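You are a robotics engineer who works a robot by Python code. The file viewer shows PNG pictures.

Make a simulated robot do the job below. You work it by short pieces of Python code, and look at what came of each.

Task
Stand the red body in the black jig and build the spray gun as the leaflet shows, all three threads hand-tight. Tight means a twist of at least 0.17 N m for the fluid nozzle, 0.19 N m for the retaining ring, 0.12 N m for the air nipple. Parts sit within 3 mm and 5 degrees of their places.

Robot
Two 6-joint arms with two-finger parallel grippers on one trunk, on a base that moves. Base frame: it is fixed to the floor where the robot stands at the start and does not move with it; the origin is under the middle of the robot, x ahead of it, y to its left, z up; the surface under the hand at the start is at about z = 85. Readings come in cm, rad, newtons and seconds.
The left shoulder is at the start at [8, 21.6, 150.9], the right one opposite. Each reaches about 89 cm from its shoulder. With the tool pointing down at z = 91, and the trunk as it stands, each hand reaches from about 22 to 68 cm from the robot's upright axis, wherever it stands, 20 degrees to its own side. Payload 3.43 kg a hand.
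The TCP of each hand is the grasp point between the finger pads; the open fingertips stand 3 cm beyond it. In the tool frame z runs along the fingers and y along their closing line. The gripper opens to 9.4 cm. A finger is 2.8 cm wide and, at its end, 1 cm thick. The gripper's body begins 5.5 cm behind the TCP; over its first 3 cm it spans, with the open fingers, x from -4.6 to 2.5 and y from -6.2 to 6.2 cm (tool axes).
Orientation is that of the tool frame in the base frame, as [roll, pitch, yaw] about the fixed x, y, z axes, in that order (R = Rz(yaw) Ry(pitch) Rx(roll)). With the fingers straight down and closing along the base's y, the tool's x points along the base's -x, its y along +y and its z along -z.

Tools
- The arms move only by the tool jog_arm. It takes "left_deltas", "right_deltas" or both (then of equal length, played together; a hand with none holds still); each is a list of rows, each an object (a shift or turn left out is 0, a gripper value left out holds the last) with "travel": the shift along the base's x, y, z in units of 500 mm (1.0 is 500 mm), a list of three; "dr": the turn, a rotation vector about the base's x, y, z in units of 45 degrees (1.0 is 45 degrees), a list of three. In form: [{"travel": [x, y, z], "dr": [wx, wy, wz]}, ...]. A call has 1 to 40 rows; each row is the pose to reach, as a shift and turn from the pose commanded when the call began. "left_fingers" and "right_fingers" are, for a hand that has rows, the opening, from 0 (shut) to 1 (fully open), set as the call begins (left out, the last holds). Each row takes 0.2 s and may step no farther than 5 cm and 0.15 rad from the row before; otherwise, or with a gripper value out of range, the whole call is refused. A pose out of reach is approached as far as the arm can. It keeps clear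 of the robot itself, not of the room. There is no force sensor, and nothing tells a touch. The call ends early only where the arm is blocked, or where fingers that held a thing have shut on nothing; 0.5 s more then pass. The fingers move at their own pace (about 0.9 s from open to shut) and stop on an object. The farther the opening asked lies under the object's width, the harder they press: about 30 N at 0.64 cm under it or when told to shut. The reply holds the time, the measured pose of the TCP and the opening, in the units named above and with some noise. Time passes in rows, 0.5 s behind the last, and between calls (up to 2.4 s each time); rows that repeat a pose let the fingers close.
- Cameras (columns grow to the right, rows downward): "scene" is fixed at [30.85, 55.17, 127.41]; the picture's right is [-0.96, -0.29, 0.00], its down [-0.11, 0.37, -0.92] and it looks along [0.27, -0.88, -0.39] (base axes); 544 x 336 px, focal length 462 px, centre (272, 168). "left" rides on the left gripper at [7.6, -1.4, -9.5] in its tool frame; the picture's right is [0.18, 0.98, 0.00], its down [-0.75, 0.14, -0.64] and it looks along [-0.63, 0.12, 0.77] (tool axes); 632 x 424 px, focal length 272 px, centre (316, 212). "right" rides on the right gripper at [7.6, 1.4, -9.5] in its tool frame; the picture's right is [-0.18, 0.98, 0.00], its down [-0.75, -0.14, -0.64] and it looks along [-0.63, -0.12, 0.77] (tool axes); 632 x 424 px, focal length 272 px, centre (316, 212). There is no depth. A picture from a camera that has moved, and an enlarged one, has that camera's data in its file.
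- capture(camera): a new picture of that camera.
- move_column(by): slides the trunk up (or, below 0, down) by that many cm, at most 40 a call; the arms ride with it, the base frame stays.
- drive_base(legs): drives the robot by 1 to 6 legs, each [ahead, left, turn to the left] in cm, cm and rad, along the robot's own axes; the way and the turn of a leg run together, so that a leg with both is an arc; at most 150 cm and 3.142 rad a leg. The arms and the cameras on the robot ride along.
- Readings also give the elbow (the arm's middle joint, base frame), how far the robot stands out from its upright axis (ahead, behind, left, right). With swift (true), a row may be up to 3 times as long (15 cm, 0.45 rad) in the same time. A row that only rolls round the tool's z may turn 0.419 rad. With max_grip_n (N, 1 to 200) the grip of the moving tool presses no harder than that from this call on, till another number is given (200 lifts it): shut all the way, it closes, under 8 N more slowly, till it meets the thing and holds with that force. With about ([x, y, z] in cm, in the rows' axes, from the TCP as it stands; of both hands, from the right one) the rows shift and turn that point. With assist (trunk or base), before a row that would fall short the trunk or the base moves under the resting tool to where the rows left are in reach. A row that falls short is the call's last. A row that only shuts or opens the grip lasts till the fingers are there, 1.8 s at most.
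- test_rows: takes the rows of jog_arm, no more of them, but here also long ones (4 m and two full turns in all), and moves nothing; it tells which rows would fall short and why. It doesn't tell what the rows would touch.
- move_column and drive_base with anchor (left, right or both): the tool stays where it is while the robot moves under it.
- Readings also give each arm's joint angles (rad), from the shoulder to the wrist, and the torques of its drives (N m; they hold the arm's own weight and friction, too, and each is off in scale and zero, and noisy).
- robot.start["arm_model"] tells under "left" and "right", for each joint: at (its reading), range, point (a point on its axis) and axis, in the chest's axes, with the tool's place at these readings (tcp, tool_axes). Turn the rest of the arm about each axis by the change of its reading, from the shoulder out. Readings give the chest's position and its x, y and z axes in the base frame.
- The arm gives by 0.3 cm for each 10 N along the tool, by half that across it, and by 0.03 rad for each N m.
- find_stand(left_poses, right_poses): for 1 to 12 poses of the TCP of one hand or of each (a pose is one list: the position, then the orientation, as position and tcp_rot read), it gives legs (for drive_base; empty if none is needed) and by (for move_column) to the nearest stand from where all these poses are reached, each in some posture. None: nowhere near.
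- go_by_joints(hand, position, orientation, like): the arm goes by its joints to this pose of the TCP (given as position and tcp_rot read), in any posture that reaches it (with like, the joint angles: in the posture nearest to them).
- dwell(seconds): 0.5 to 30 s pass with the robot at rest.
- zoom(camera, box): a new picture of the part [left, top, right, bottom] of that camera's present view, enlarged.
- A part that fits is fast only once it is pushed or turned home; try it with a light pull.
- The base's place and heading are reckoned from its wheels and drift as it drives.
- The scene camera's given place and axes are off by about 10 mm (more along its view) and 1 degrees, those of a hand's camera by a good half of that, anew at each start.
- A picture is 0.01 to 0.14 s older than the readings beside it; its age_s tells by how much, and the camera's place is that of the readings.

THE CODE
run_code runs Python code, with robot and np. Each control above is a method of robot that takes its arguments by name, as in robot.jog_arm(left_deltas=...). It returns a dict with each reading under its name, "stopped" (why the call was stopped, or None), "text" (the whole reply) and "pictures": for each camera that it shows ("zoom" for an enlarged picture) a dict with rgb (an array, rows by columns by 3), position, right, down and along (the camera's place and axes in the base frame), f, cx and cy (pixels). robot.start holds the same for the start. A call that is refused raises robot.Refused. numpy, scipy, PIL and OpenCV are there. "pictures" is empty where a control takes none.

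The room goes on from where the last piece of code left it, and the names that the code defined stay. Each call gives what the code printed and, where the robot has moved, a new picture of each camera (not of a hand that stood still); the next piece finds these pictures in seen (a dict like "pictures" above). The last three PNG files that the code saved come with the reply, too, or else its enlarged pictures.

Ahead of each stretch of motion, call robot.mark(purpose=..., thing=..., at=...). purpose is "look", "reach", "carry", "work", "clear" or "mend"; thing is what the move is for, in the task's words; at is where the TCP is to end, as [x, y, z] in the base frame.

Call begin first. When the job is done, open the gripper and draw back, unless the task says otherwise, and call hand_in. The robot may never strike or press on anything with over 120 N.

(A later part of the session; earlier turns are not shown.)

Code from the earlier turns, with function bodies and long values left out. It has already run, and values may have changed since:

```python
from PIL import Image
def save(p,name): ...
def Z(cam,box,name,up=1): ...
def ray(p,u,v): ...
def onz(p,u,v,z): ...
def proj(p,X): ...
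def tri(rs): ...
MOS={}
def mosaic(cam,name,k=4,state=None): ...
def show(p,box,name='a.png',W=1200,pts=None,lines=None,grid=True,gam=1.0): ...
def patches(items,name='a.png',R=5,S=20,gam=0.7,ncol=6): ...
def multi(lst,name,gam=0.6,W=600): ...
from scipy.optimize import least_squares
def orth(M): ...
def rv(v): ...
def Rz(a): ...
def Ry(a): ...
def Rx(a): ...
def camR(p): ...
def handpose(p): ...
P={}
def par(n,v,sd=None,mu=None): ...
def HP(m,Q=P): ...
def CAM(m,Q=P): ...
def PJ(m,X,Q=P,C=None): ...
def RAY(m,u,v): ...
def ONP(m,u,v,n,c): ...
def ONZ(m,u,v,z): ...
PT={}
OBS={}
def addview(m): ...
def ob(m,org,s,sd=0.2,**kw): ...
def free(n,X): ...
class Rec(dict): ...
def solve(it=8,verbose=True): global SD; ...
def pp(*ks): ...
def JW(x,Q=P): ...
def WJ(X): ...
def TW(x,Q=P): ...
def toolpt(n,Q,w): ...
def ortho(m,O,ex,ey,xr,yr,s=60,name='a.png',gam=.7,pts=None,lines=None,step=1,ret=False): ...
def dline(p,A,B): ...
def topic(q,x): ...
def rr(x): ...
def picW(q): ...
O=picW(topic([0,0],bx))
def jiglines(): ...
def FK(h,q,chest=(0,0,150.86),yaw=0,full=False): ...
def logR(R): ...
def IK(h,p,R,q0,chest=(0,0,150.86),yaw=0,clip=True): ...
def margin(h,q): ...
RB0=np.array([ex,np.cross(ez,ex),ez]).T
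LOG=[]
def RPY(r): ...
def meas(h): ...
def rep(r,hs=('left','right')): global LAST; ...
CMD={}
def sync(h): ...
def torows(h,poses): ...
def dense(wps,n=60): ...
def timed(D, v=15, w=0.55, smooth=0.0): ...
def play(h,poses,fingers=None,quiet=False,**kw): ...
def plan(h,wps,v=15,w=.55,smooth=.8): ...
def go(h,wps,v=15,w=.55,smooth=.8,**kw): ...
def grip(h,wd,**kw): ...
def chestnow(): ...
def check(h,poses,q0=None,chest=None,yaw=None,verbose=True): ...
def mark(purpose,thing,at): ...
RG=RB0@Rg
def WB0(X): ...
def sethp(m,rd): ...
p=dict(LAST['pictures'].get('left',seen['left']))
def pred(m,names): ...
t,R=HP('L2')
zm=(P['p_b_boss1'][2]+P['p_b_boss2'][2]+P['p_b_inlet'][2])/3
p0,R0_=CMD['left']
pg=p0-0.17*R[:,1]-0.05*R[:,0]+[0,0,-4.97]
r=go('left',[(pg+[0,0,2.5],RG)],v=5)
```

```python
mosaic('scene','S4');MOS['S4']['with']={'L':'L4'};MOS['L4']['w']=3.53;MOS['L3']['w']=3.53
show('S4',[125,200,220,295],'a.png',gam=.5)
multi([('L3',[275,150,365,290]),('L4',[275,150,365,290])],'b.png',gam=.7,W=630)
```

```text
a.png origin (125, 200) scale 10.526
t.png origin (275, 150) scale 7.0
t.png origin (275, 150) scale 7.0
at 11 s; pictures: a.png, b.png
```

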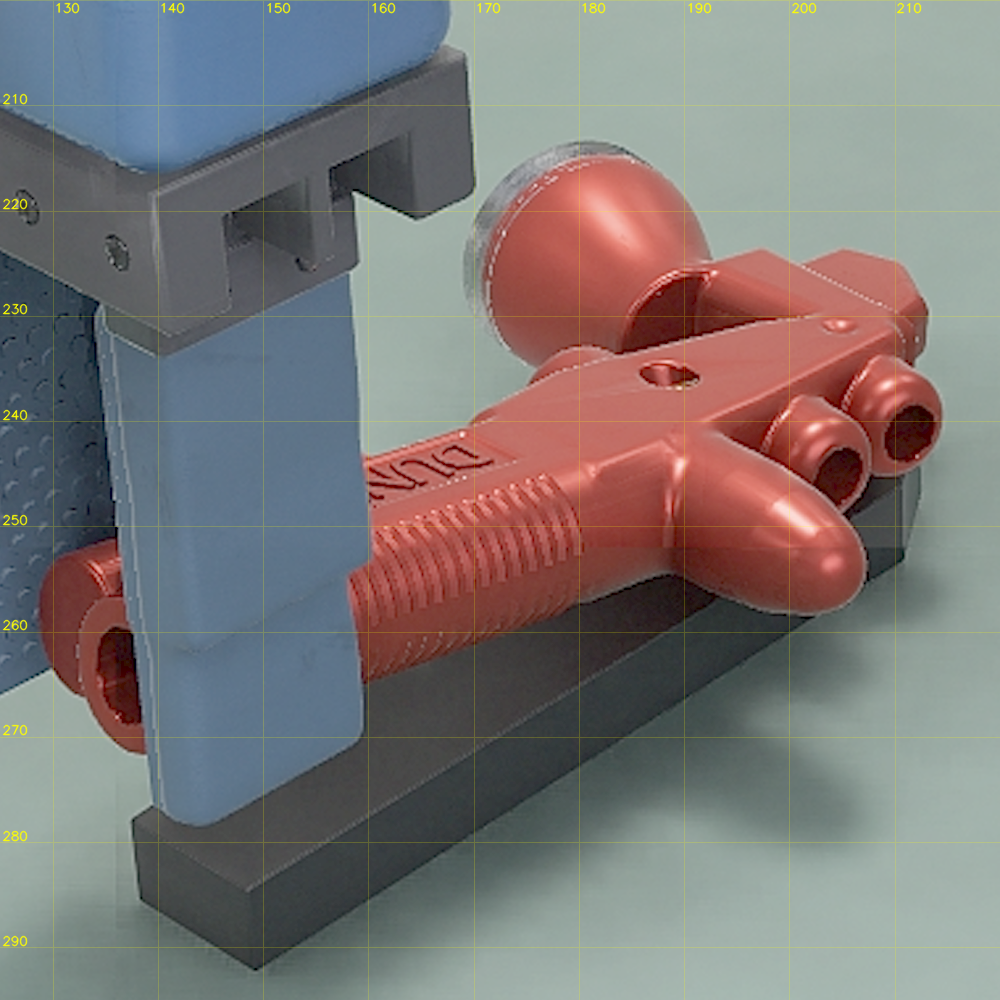

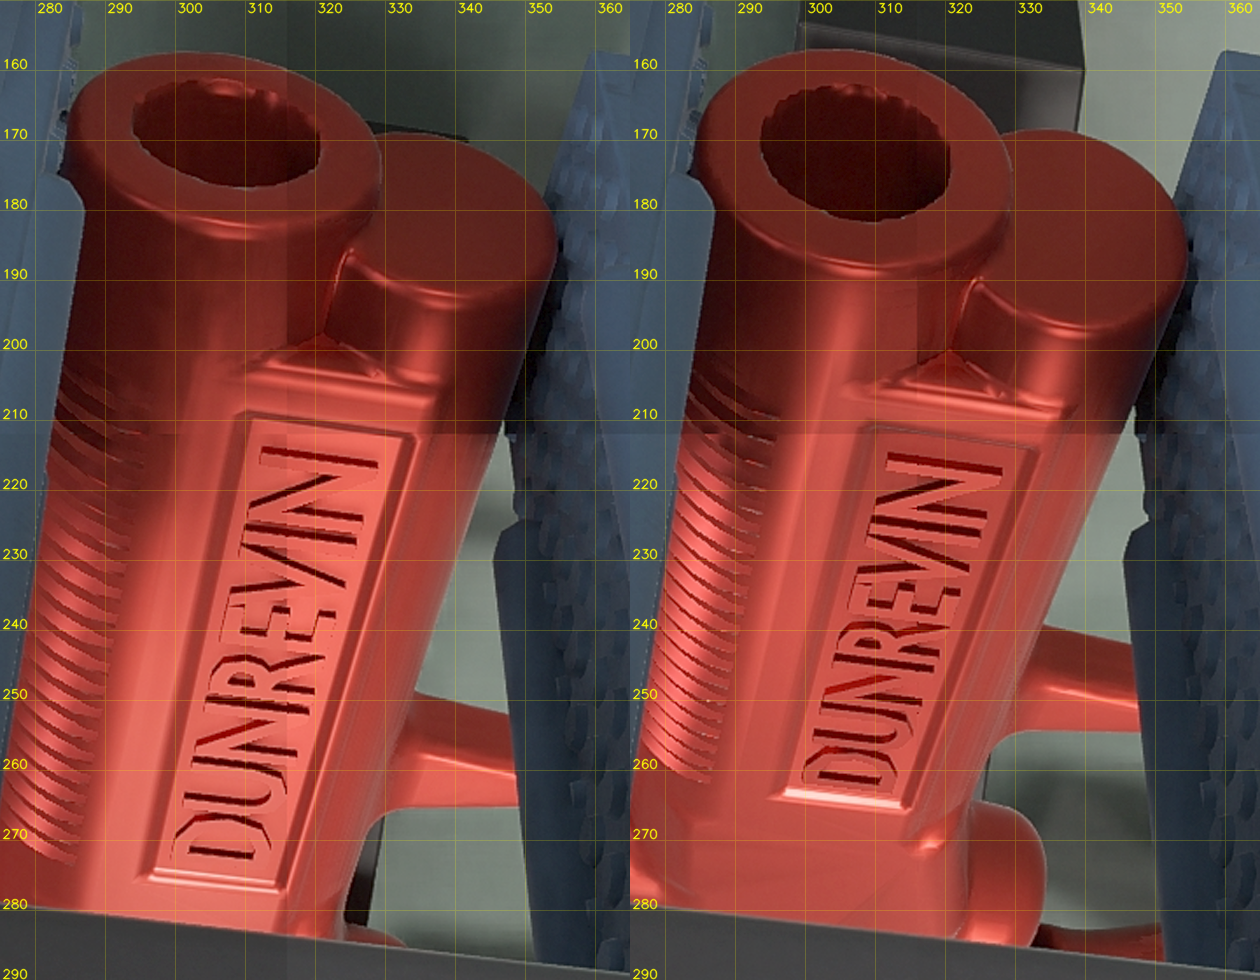

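```python
tB0=O+np.array([-0.04,-0.04,0.0])
BP={k[2:]:(P[k]-tB0)@RB0 for k in P if k.startswith('p_b_')}
for k,v in BP.items(): print(k,v)
def px(org,s,**kw): return {n:np.array([org[0]+x/s,org[1]+y/s]) for n,(x,y) in kw.items()}
def fitbody(obs,t0,R0):
    c=np.array([-3,0,9.])
    def pose(x): R=rv(x[3:])@R0; return t0+R0@c+x[:3]-R@c,R
    def f(x):
        t,R=pose(x);return np.concatenate([PJ(m,t+R@BP[n])-uv for m,d in obs for n,uv in d.items()])
    s=least_squares(f,np.zeros(6));print('rms',np.sqrt(np.mean(s.fun**2)).round(2),'sd',0.25*np.sqrt(np.diag(np.linalg.inv(s.jac.T@s.jac))));return pose(s.x)
t4,R4=fitbody([('S4',px((125,200),10.526,b_hole=(669,374),b_dimple=(838,325),b_boss1=(909,432),b_boss2=(839,476),b_D1=(494,459),b_D2=(466,447))),
 ('L4',px((275-90,150),7,b_inlet=(855,153),b_N1=(1005,466),b_N2=(889,451),b_D1=(802,782),b_D2=(880,790)))],tB0,RB0)
print(np.rad2deg(logR(R4@RB0.T)),[ (t4+R4@np.array(v)) for v in([4.3,1.13,10.3],[3.2,1.13,12.4],[2.2,1.9,17])])
for uv,z in(((256,970),85.06),((141,899),85.06),((905,560),85.06),((920,507),85.06)): X=ONZ('S4',125+uv[0]/10.526,200+uv[1]/10.526,z);print(X,WB0(X),(X-tB0)@RB0)
im=[ortho(m,tB0,RB0[:,0],RB0[:,2],(-3,7),(9,19),s=70,ret=True,lines=jiglines()) for m in('L0','L1')]
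Image.fromarray(np.hstack(im)).save('a.png')
```

```text
b_hole [ 0.034 -1.124  9.656]
b_dimple [ 3.376 -1.12  10.321]
b_boss1 [3.662 0.009 8.478]
b_boss2 [1.818 0.03  7.517]
b_D1 [-3.696 -1.169  7.867]
b_D2 [-3.898 -1.109  8.607]
b_N1 [-8.641 -1.107  7.452]
b_N2 [-8.391 -1.086  6.68 ]
b_inlet [-10.047  -0.053   5.637]
b_tip [-5.24  -0.071 11.379]
rms 0.28 sd [0.015 0.031 0.022 0.005 0.01  0.002]
[ 9.345 -2.923 -0.493] [array([60.272, -4.132, 86.474]), array([62.617, -4.471, 86.54 ]), array([66.977, -6.214, 85.7  ])]
[63.839  8.94  85.06 ] [-7.193  7.425  2.429] [-8.784  2.429  5.452]
[66.207  8.035 85.06 ] [-7.203  9.96   2.429] [-9.411  2.429  7.907]
[59.552 -3.299 85.06 ] [5.769 7.843 2.429] [3.686 2.429 9.012]
[59.955 -4.799 85.06 ] [7.022 8.761 2.429] [ 4.679  2.429 10.206]
at 11 s; pictures: a.png
```

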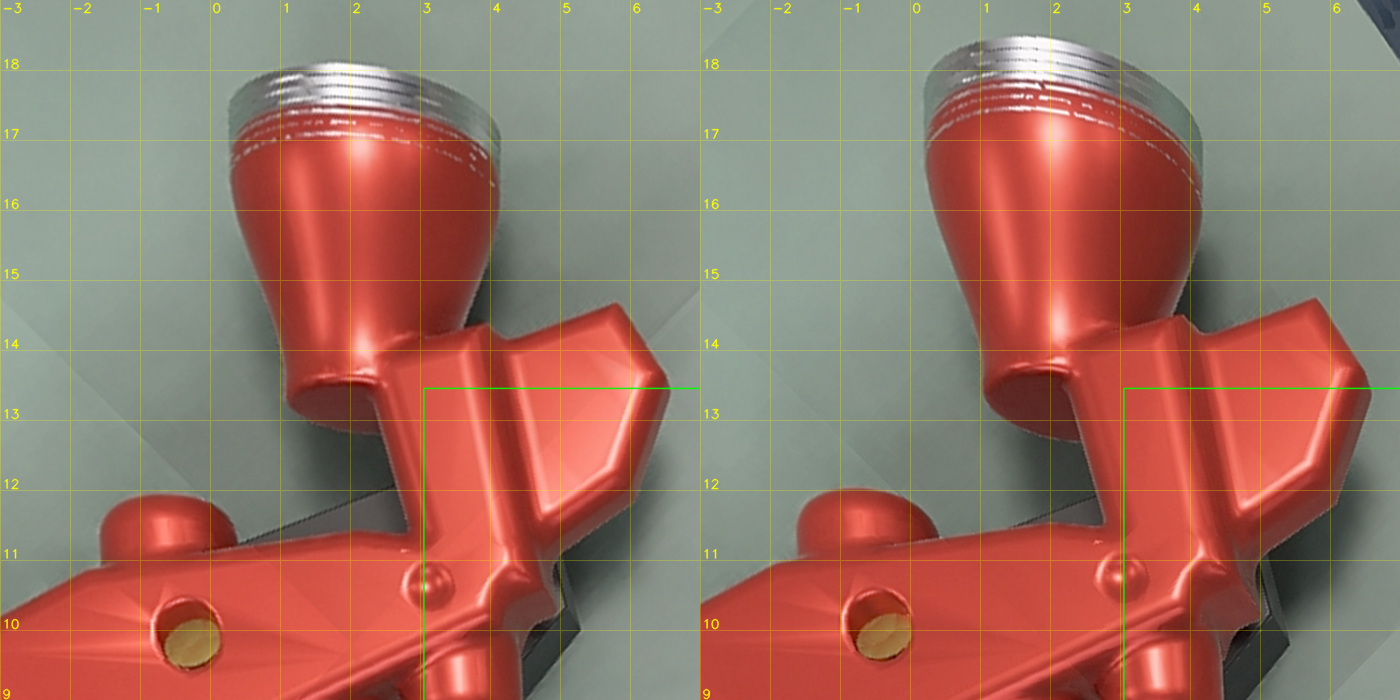

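```python
def ontool(m,u,v,ax,c):
    t,R=HP(m);o,d=RAY(m,u,v);o=(o-t)@R;d=d@R;return o+d*(c-o[ax])/d[ax]
for uv in[(204,133),(197,141),(190,151),(185.5,159),(170,160.3),(158,173),(145,192),(431,170),(440,185),(446,197),(462,205.5)]: print(uv,ontool('L0',*uv,0,1.15))
RgJ=np.array([[-1.,0,0],[0,0,1],[0,1,0]]).T;gJ=np.array([1.0,-2.1,15.37])
pJ=tB0+RB0@gJ;print(pJ)
for cz in(141.1,135,133.5,132.5,131):
    q,e=IK('left',pJ,RB0@RgJ,LAST['left_joint angles'],(0.05,0.05,cz));q3,e3=IK('left',pJ+[0,0,4],RB0@RgJ,LAST['left_joint angles'],(0.05,0.05,cz));print(cz,q,e,q3[3],e3)
# head geometry from silhouettes in the scene view
def circ(c,n,r,k=48):
    n=np.array(n,float);n/=np.linalg.norm(n);a=np.cross(n,[.3,.5,.8]);a/=np.linalg.norm(a);b=np.cross(n,a);th=np.linspace(0,2*np.pi,k+1)
    return np.array(c)+r*(np.cos(th)[:,None]*a+np.sin(th)[:,None]*b)
def headlines(m,t,R): return [PJ(m,t+circ([2.2,0,z],[0,0,1],r)@R.T) for z,r in((17.3,1.87),(16.7,1.87),(13.2,1.05))]
show('S0',[165,208,215,245],'a.png',lines=headlines('S0',tB0,RB0),gam=.6)
show('L1',[250,140,320,200],'b.png',lines=headlines('L1',tB0,RB0),gam=.6)
show('L2',[290,225,380,295],'c.png',lines=headlines('L2',tB0,RB0),gam=.6)
```

```text
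(204, 133) [ 1.15  -5.871  3.212]
(197, 141) [ 1.15  -5.914  2.339]
(190, 151) [ 1.15  -5.896  1.387]
(185.5, 159) [ 1.15  -5.843  0.713]
(170, 160.3) [ 1.15  -6.356  0.444]
(158, 173) [ 1.15  -6.408 -0.524]
(145, 192) [ 1.15  -6.329 -1.715]
(431, 170) [1.15  5.925 3.313]
(440, 185) [1.15  5.938 1.919]
(446, 197) [1.15  5.88  0.926]
(462, 205.5) [1.15  6.479 0.43 ]
[66.295 -4.774 89.589]
141.1 [-0.425  0.962  0.     0.335 -0.    -1.294 -1.76 ] 2.9166500952209393 0.33491 1.3022864855097602
135 [-0.426  1.113  0.     0.184 -0.    -1.297 -1.76 ] 0.364953607026136 0.5749691466021305 0.00035733019604130395
133.5 [-0.426  1.035  0.     0.394 -0.    -1.43  -1.76 ] 0.0003665272034299127 0.6430482414271096 0.0001811608149131509
132.5 [-0.426  1.007  0.     0.484 -0.    -1.492 -1.76 ] 0.0012780070632598247 0.68083842379171 0.0001407494677601794
131 [-0.426  0.986  0.     0.575 -0.    -1.561 -1.76 ] 0.00035733019604130395 0.7294274435577488 0.00011783497736310501
a.png origin (165, 208) scale 24.0
b.png origin (250, 140) scale 16.667
c.png origin (290, 225) scale 13.333
at 11 s; pictures: a.png, b.png, c.png
```

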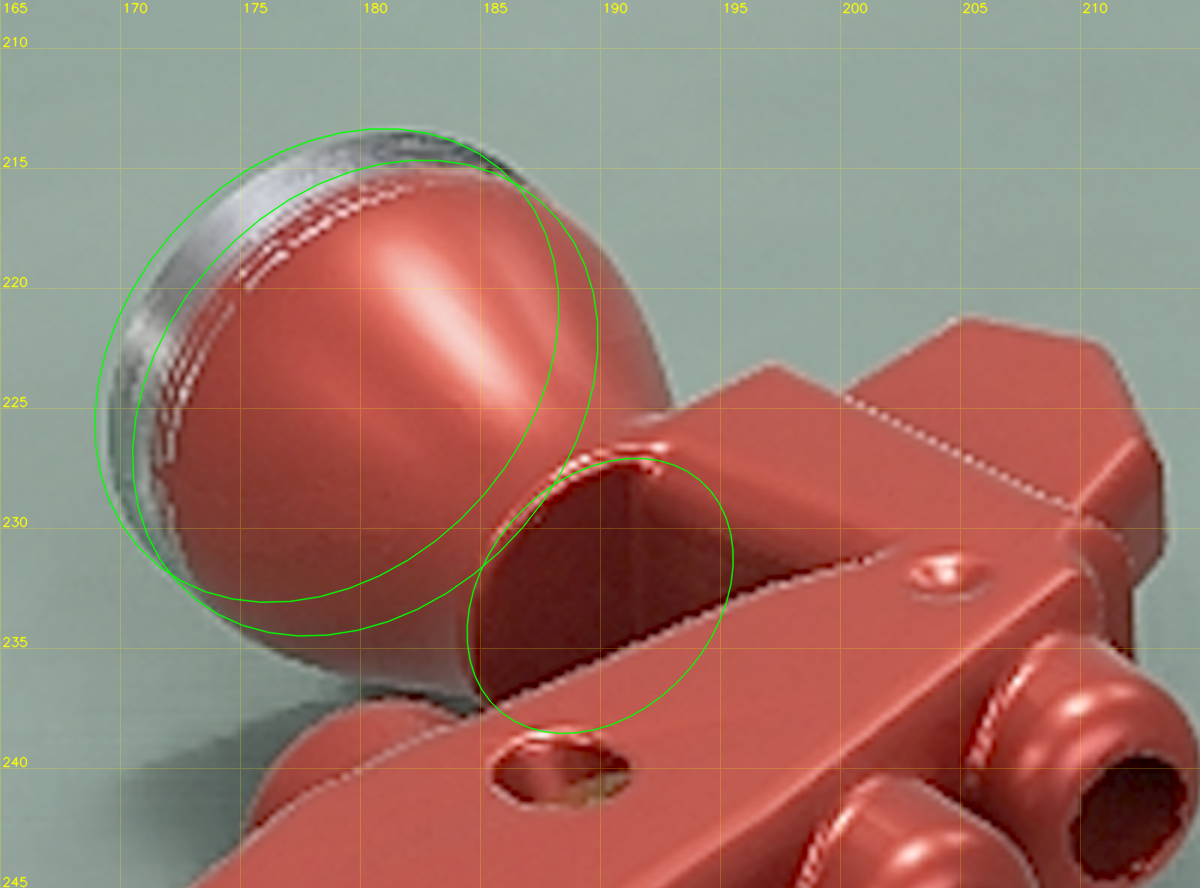

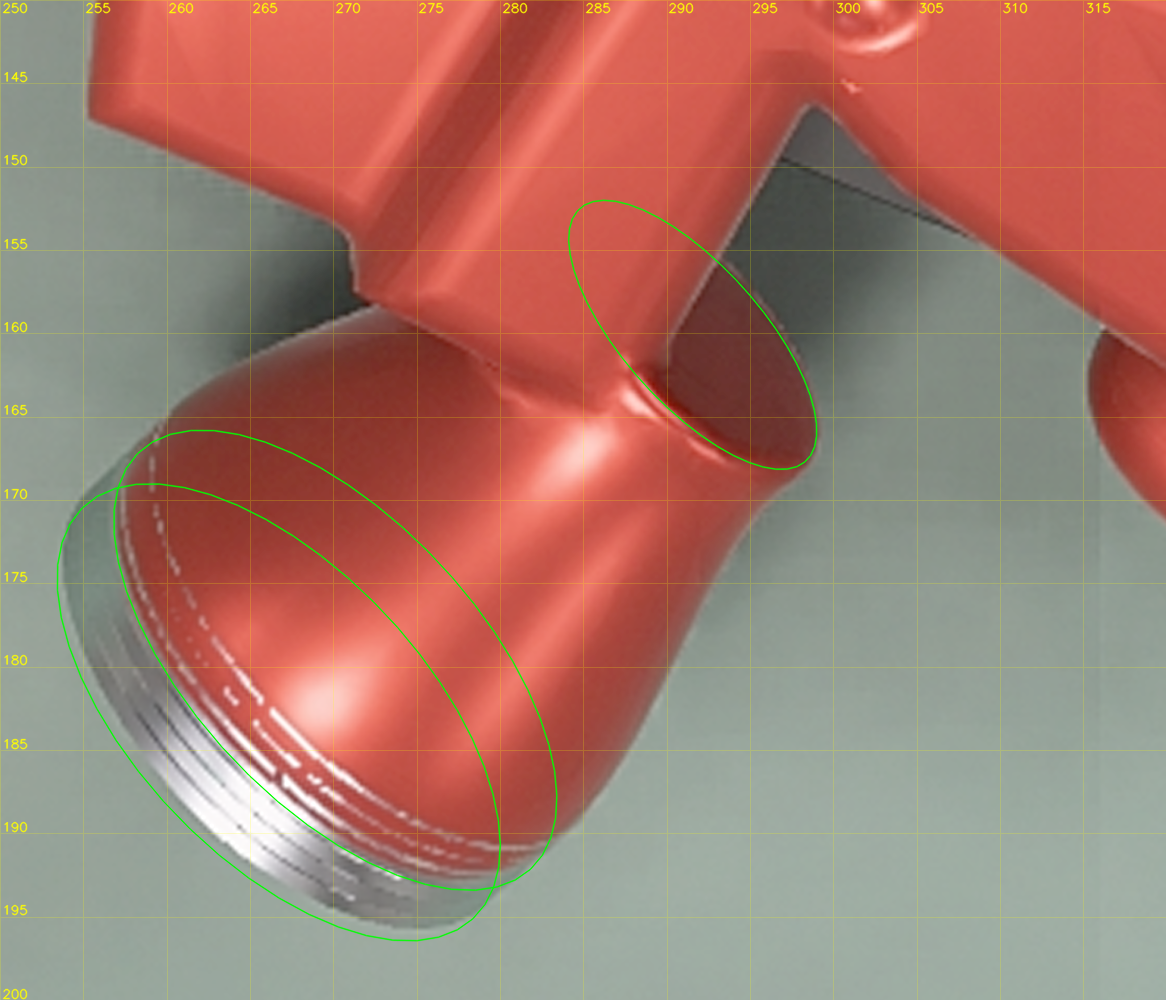

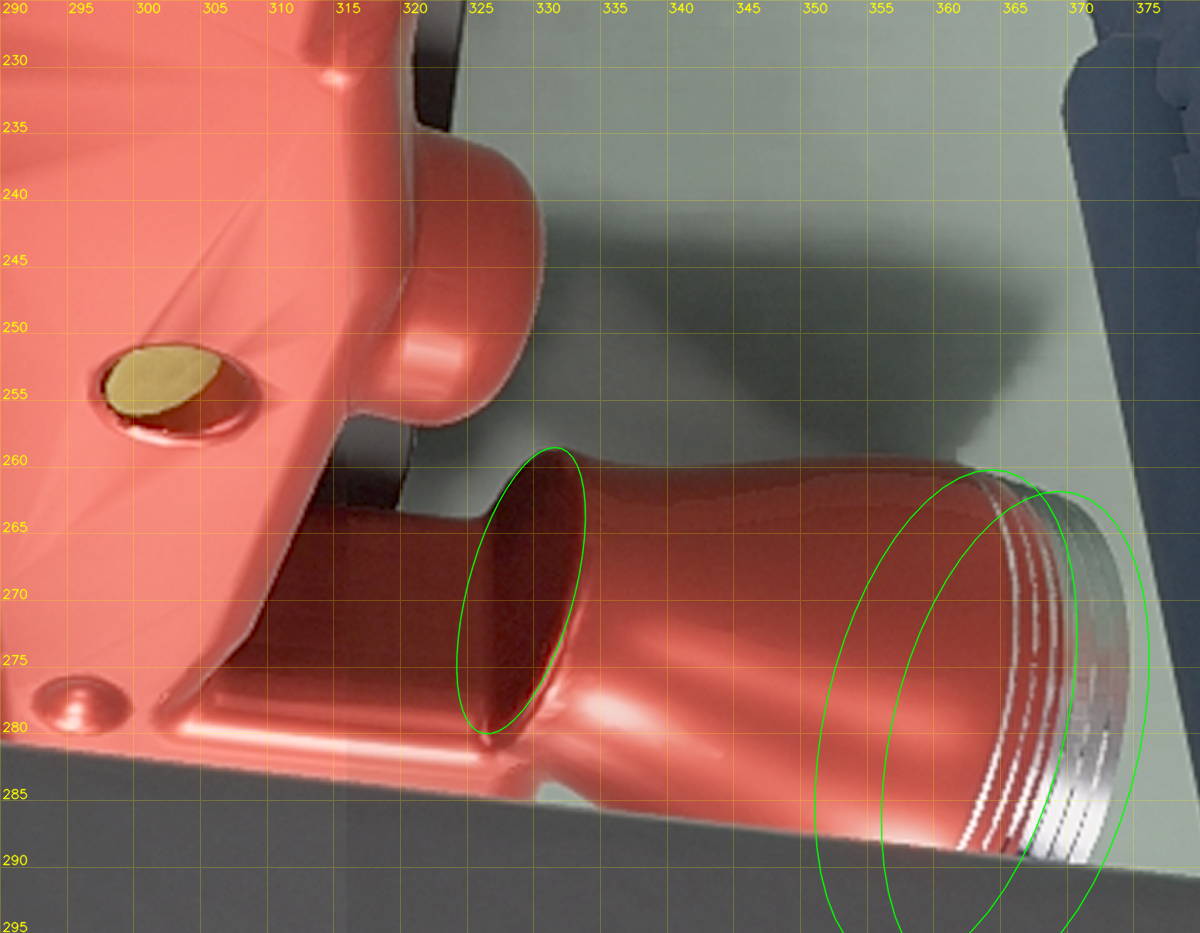

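```python
mark('mend','red body',pg)
go('left',[(pg+[0,0,-.05],RG)],v=4)
grip('left',4.8)
def Jpose(t,R,ang,gap,wd,dy,xr=2.40):
    # pose in which the lower pad is 'gap' under the head's underside corner, turned cw by ang about it
    Q=rv([0,ang,0]);c=np.array([1.15,0,13.2])
    g=c+Q@np.array([xr-1.4-1.15,dy,-gap+wd/2]);return t+R@g,R@Q@RgJ
pH,RH=Jpose(tB0,RB0,np.deg2rad(10),.25,4.8,-6.0);print(pH)
mark('reach','red body',Jpose(tB0,RB0,0,0,3.95,-2.3)[0])
ps=plan('left',[(pg+[0,0,5.5],RG),(pH+[0,0,7.6],RH)],v=12);check('left',ps)
r=play('left',ps)
mosaic('left','L5');sethp('L5',r);MOS['L5']['w']=r['left_grip_width']
show('L5',[220,0,420,200],'a.png',gam=.7)
```

```text
t 12.5 stopped: None chest [0.05, -0.14, 141.19]
  left [65.22, 8.89, 89.68] [-3.141, 0.014, 1.205] w 3.53 q [-0.213, 0.747, 0.0, 0.726, 0.012, -1.477, -1.726] tq [0.33, 21.52, -0.23, 5.35, 0.11, 0.07, 0.01]
  TEXT ["left joints allow a turn about the tool's z of: [1.222, -4.712]"]
t 13.2 stopped: None chest [0.05, -0.19, 141.19]
  left [65.12, 8.91, 89.52] [-3.14, 0.002, 1.201] w 4.88 q [-0.218, 0.745, 0.0, 0.724, 0.002, -1.471, -1.721] tq [0.39, 21.19, -0.17, 5.82, -0.07, -0.04, 0.12]
  TEXT ["left joints allow a turn about the tool's z of: [1.222, -4.712]"]
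[66.057 -5.065 93.489]
rows 12 max err 0.0 min margin 0.33 max step 0.07 end [-0.428  0.963  0.     0.662 -0.    -1.625 -1.932]
t 16.6 stopped: None chest [0.05, -0.16, 141.19]
  left [66.05, -5.11, 101.0] [-3.138, 0.002, 0.779] w 4.88 q [-0.429, 0.977, 0.0, 0.634, 0.0, -1.616, -1.932] tq [0.71, 24.71, -0.19, 5.88, 0.02, -0.05, 0.07]
  TEXT ["left joints allow a turn about the tool's z of: [1.047, -4.887]"]
a.png origin (220, 0) scale 5.0
at 17 s; pictures: scene, left, a.png
```

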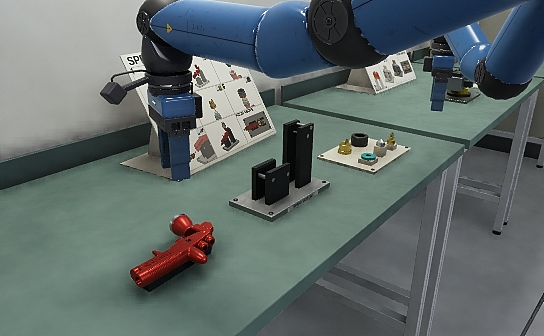

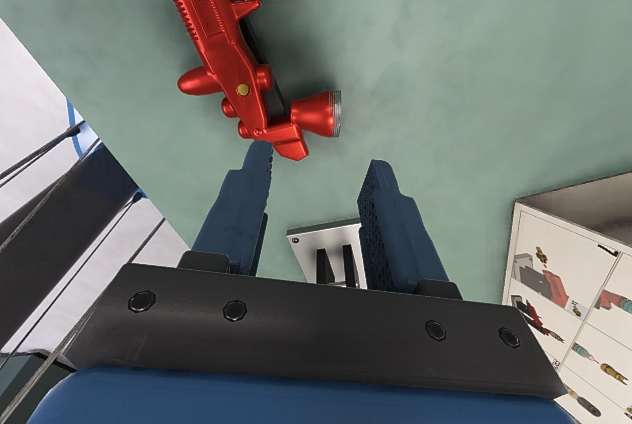

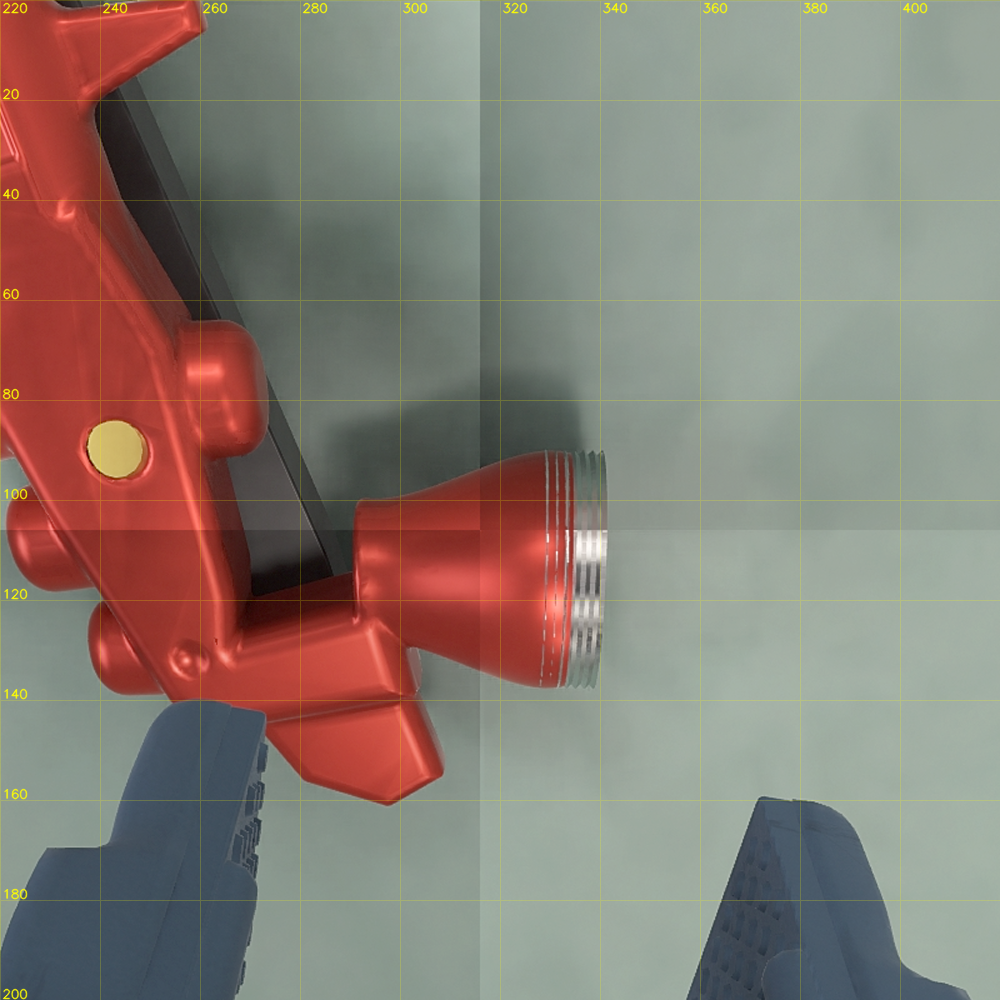

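```python
mosaic('scene','S5');MOS['S5']['with']={'L':'L5'}
Z('scene',[185,55,275,125],'a.png',2)
r=robot.move_column(by=-7.7);rep(r)
def snap(h,name,r=None):
    r=r or LAST;mosaic(h,name);sethp(name,r);MOS[name]['w']=r[h+'_grip_width']
snap('left','L6');snap('right','R6')
for h in CMD: CMD[h]=(CMD[h][0]+[0,0,-7.7],CMD[h][1])
print(CMD['left'][0],HP('L6')[0])
show('L6',[170,20,400,250],'b.png',gam=.7)
mosaic('scene','S6');MOS['S6']['with']={'L':'L6','R':'R6'}
show('S6',[125,200,220,295],'c.png',gam=.6,pts=[PJ('S6',tB0+RB0@v) for v in BP.values()])
```

```text
t 18.1 stopped: None chest [0.07, -0.07, 133.42]
  left [66.19, -5.05, 93.4] [-3.138, 0.002, 0.779] w 4.88 q [-0.429, 0.979, 0.0, 0.635, 0.0, -1.618, -1.932] tq [0.92, 23.76, -0.27, 5.64, 0.02, 0.02, 0.05]
  right [24.24, -70.32, 92.4] [3.141, -0.001, 3.141] w 9.41 q [1.25, 0.506, 0.0, 1.477, 0.0, -1.983, -1.25] tq [0.12, 18.69, -0.94, 1.82, -0.1, 0.2, -0.11]
[66.057 -5.065 93.389] [66.259 -5.12  93.408]
b.png origin (170, 20) scale 4.348
c.png origin (125, 200) scale 10.526
at 18 s; pictures: scene, right, left, a.png, b.png, c.png
```

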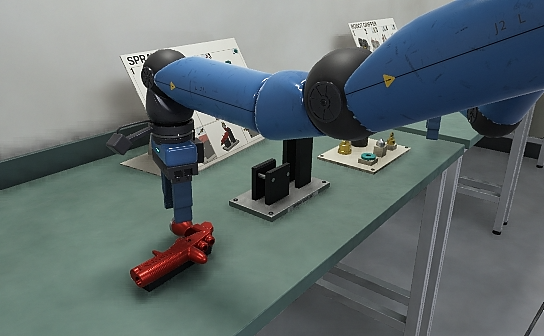

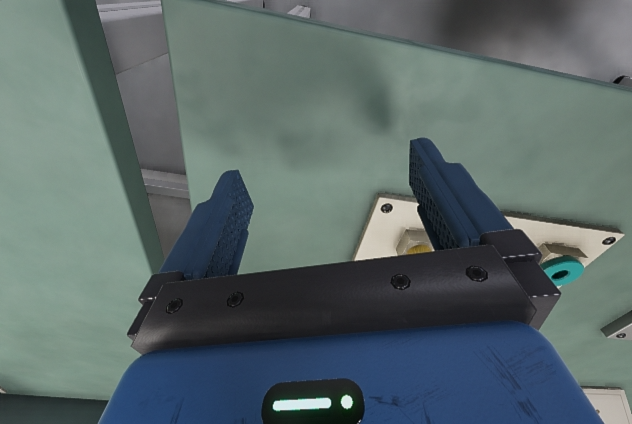

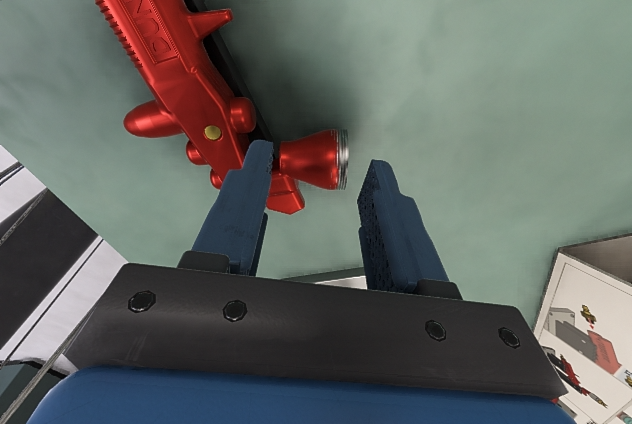

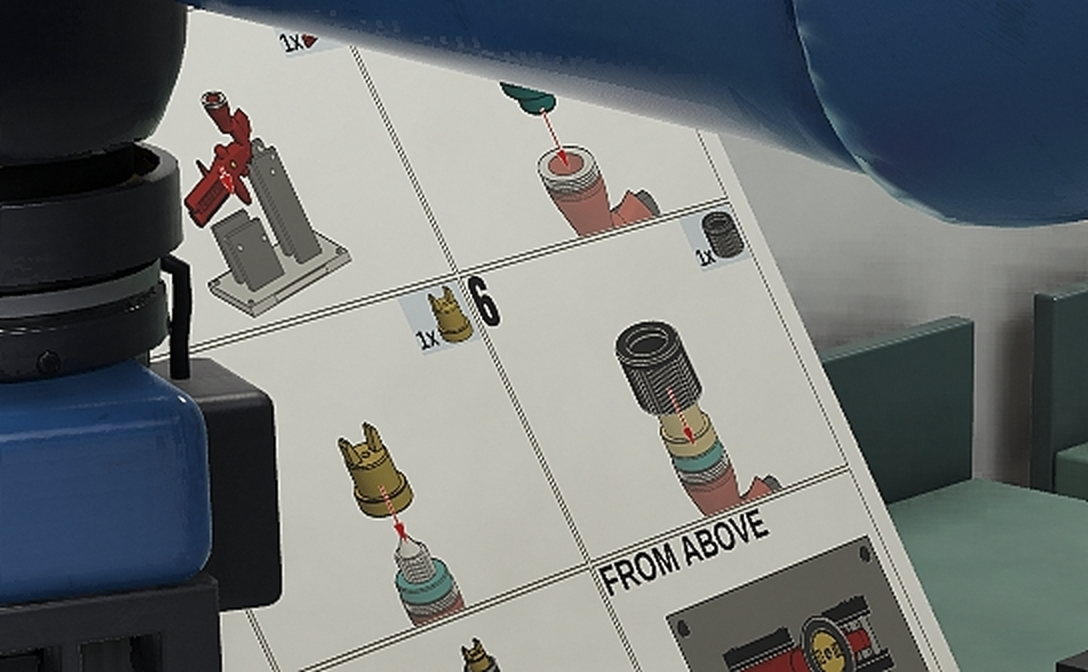

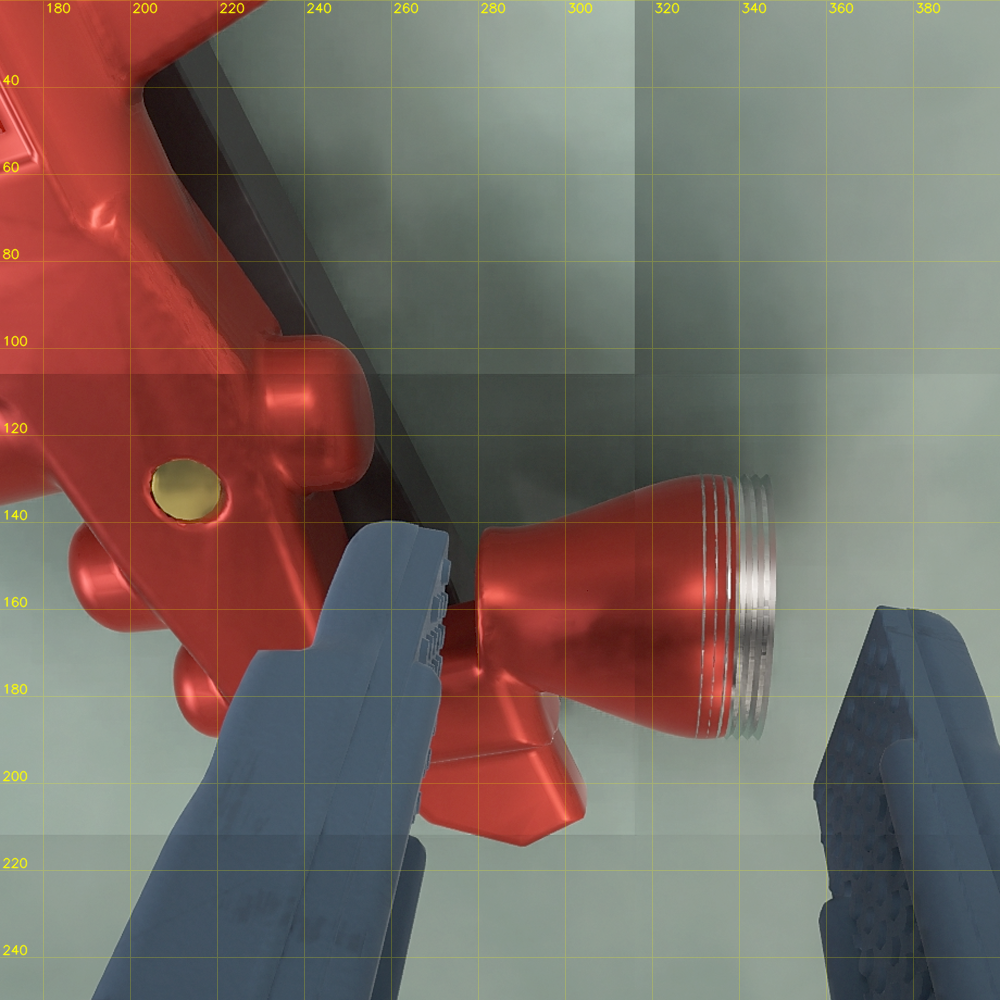

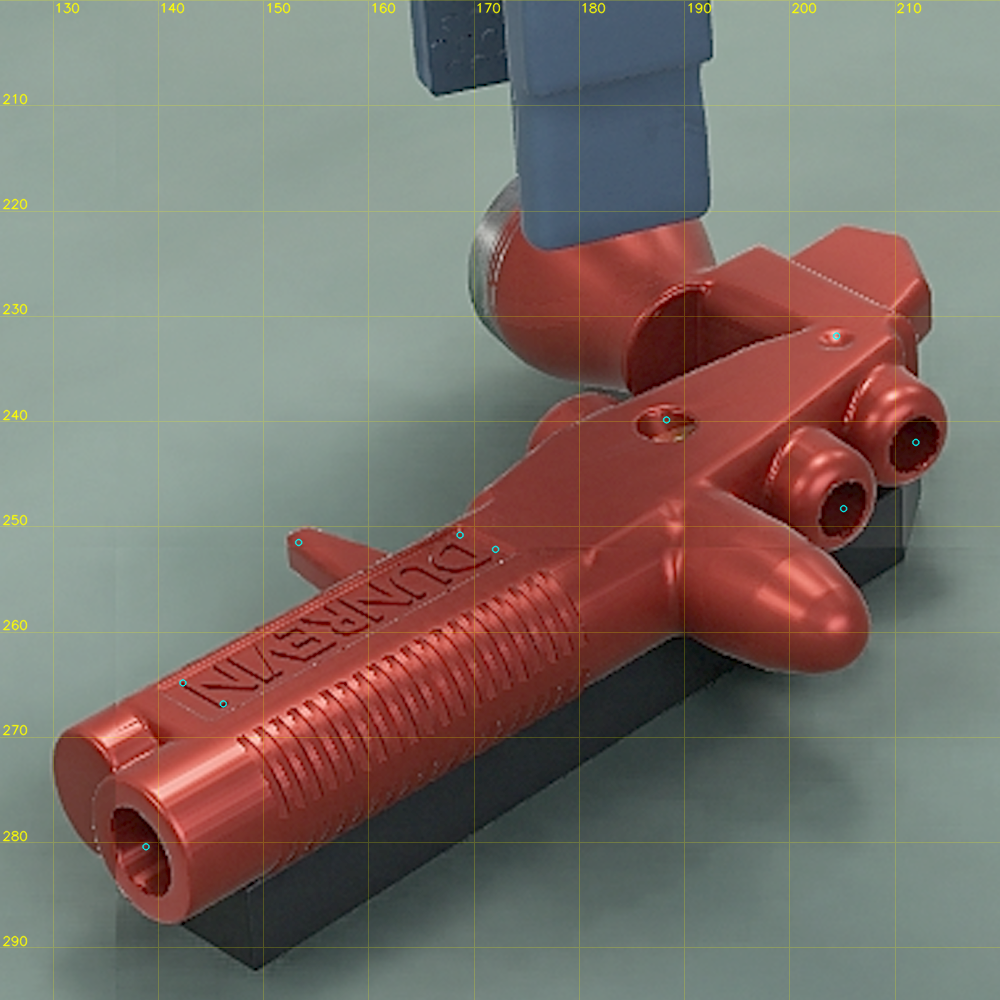

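```python
tB1=tB0+[0.02,0.06,0]
def foot(t,R,wd,tb,Rb):
    L=[]
    for s in(-1,1):
        c=np.array([[x,s*(wd/2+y),3] for x,y in((-1.4,0),(1.4,0),(1.4,1.2),(-1.4,1.2),(-1.4,0))])
        L.append(((t+c@R.T-tb)@Rb)[:,[0,2]])
    return L
t,R=HP('L6')
print('hole',(ONZ('L6',170+189/4.348,20+493/4.348,88.613)-tB1)@RB0,BP['b_hole'])
print('hole L5',(ONZ('L5',220+117/5,450/5,88.613)-tB1)@RB0,(ONZ('L5',220+189/5,659/5,88.613)-tB1)@RB0,BP['b_dimple'])
hl=[[(1.15,13.2),(3.25,13.2)],[(.35,17.15),(4.05,17.15)]]
im=[ortho(m,tB1,RB0[:,0],RB0[:,2],(-3,6),(9,19.5),s=80,ret=True,lines=foot(t,R,4.88,tB1,RB0)+hl) for m in('L5','L6')]
Image.fromarray(np.hstack(im)).save('a.png')
patches(pred('S6',['Lg1','Lg2','Lg3','Lg4','Ltpp','Rtmp']),'b.png')
```

```text
hole [-0.037 -1.124  9.772] [ 0.034 -1.124  9.656]
hole L5 [ 0.004 -1.124  9.694] [ 3.345 -1.124 10.329] [ 3.376 -1.12  10.321]
at 18 s; pictures: a.png, b.png
```

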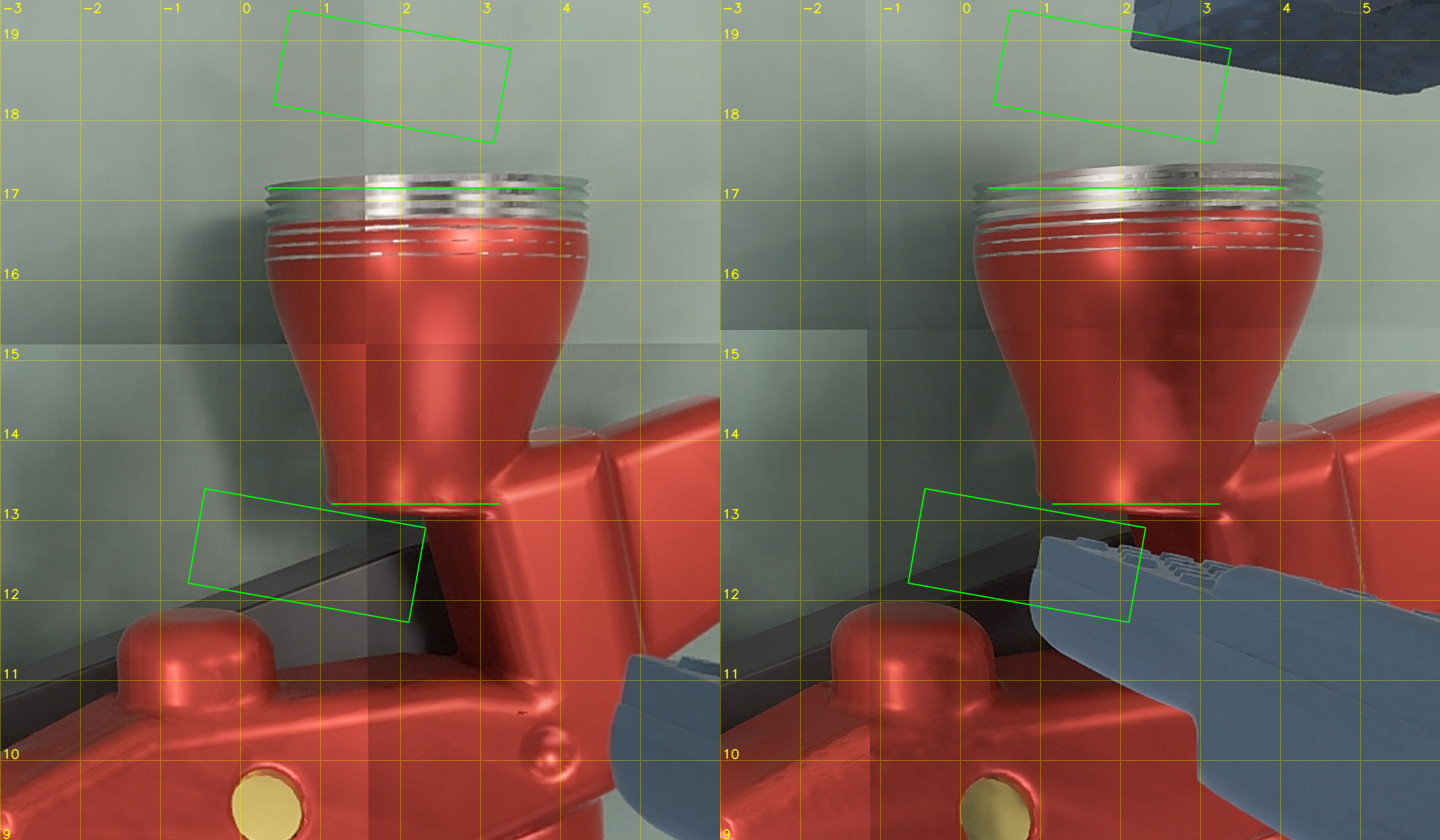

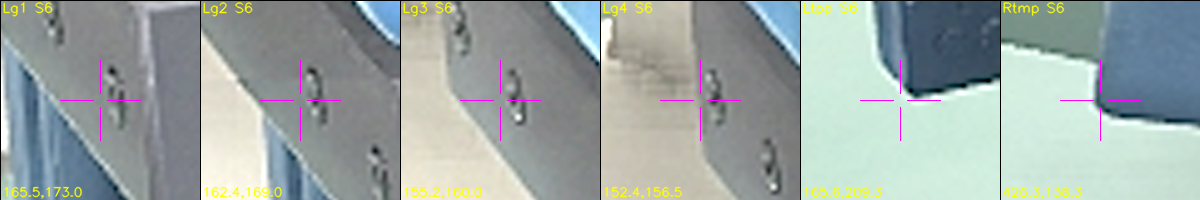

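```python
tBc=tB1+RB0@[-.07,0,.11]+(CMD['left'][0]-HP('L6')[0]);tBc[2]=tB1[2]
a=Jpose(tBc,RB0,np.deg2rad(10),.2,4.88,-2.3);print(a[0]-CMD['left'][0])
r=go('left',[a],v=3)
snap('left','L7');t,R=HP('L7');print(t,a[0])
show('L7',[150,60,420,290],'a.png',gam=.7)
Z('scene',[150,195,230,265],'b.png',2)
```

```text
[ 0.011  0.045 -3.6  ]
t 20.1 stopped: None chest [0.07, -0.07, 133.42]
  left [66.22, -5.01, 89.94] [-3.138, 0.002, 0.779] w 4.88 q [-0.428, 1.025, 0.0, 0.429, 0.0, -1.457, -1.934] tq [0.8, 24.1, -0.22, 5.93, 0.0, -0.09, 0.07]
  TEXT ["left joints allow a turn about the tool's z of: [1.047, -4.887]"]
[66.246 -5.011 89.92 ] [66.068 -5.02  89.789]
a.png origin (150, 60) scale 4.348
at 20 s; pictures: scene, left, a.png, b.png
```

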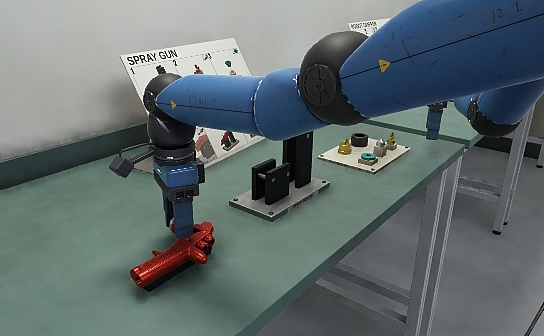

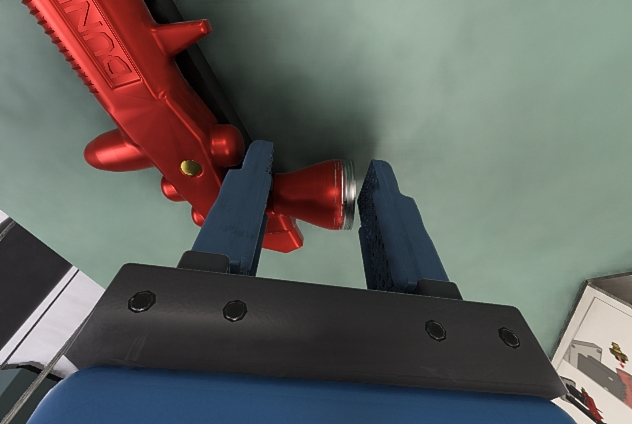

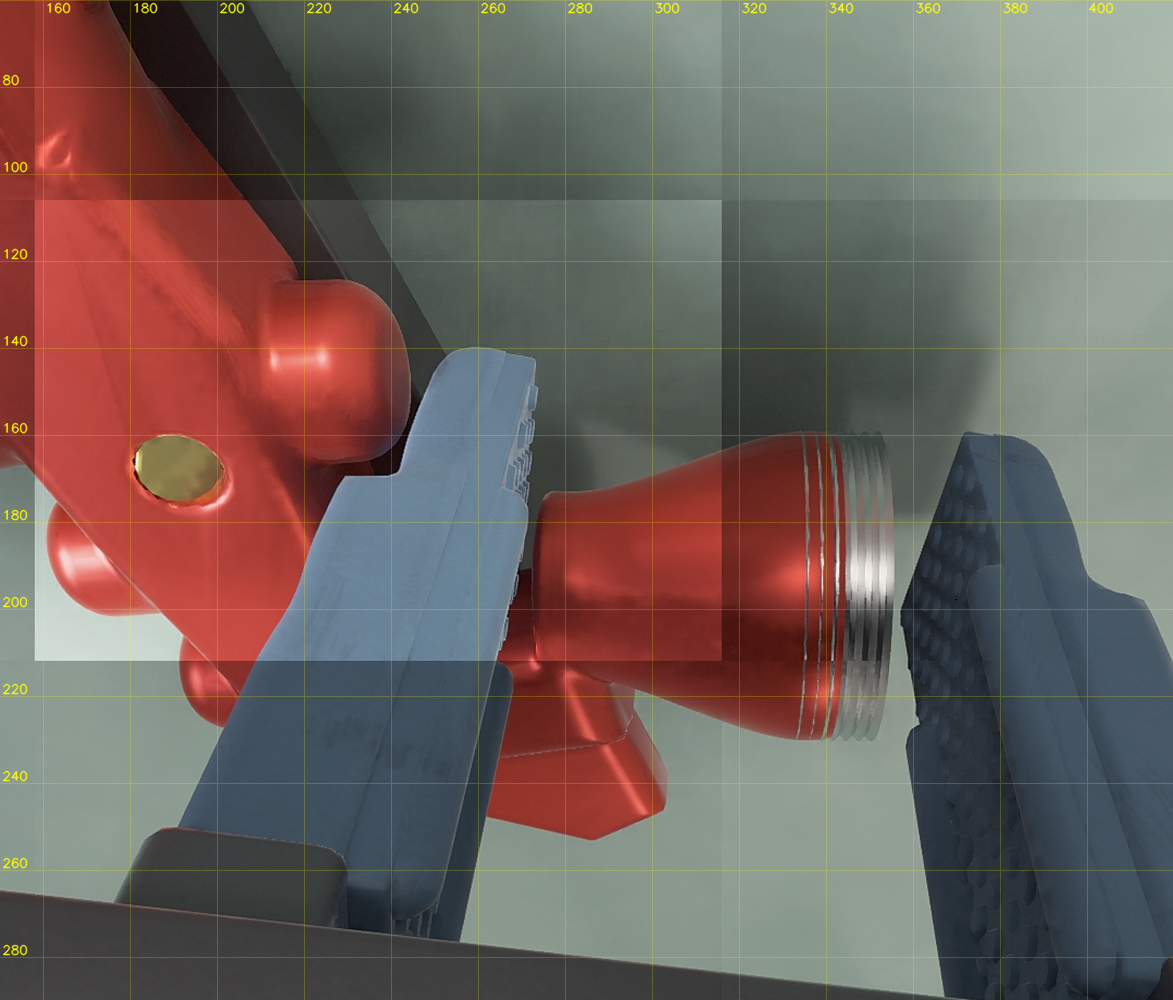

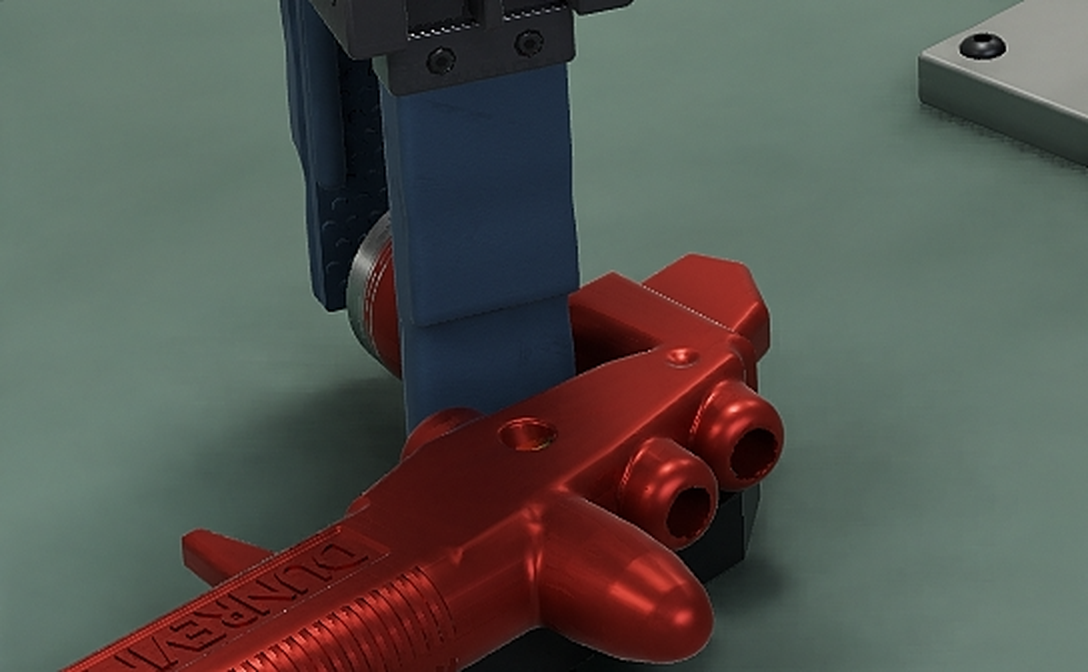

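```python
go('left',[Jpose(tBc,RB0,0,.1,4.5,-2.1)],v=3,w=.4,fingers=4.5)
a=Jpose(tBc,RB0,0,0,4.0,-2.1)
r=play('left',[a]*4,fingers=0)
snap('left','L8')
mark('carry','red body',JW(gJ))
r=go('left',[(a[0]+[0,0,4],a[1])],v=5)
snap('left','L9')
multi([('L8',[30,0,420,290]),('L9',[30,0,420,290])],'a.png',gam=.7,W=780)
mosaic('scene','S9');MOS['S9']['with']={'L':'L9'}
show('S9',[120,175,225,280],'b.png',gam=.6)
```

```text
t 21.5 stopped: None chest [0.06, -0.07, 133.42]
  left [66.19, -4.64, 89.47] [-3.137, -0.002, 0.957] w 4.56 q [-0.424, 1.025, 0.0, 0.419, -0.003, -1.445, -1.761] tq [1.0, 24.03, -0.23, 5.6, 0.11, -0.02, 0.1]
  TEXT ["left joints allow a turn about the tool's z of: [1.222, -4.712]"]
t 22.6 stopped: None chest [0.08, -0.08, 133.42]
  left [66.16, -4.56, 89.57] [-3.139, 0.0, 0.956] w 4.16 q [-0.422, 1.005, 0.0, 0.463, 0.0, -1.468, -1.765] tq [0.79, 24.15, -0.19, 5.15, 0.0, -0.01, 0.13]
  TEXT ["left joints allow a turn about the tool's z of: [1.222, -4.712]"]
t 24.3 stopped: None chest [0.05, -0.04, 133.41]
  left [66.04, -4.7, 93.44] [3.136, 0.003, 0.956] w 4.1 q [-0.422, 0.953, 0.0, 0.693, 0.002, -1.641, -1.763] tq [0.5, 26.26, -0.18, 6.81, -0.08, -0.28, 0.1]
  TEXT ["left joints allow a turn about the tool's z of: [1.222, -4.712]"]
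t.png origin (30, 0) scale 2.0
t.png origin (30, 0) scale 2.0
b.png origin (120, 175) scale 9.524
at 24 s; pictures: scene, left, a.png, b.png
```

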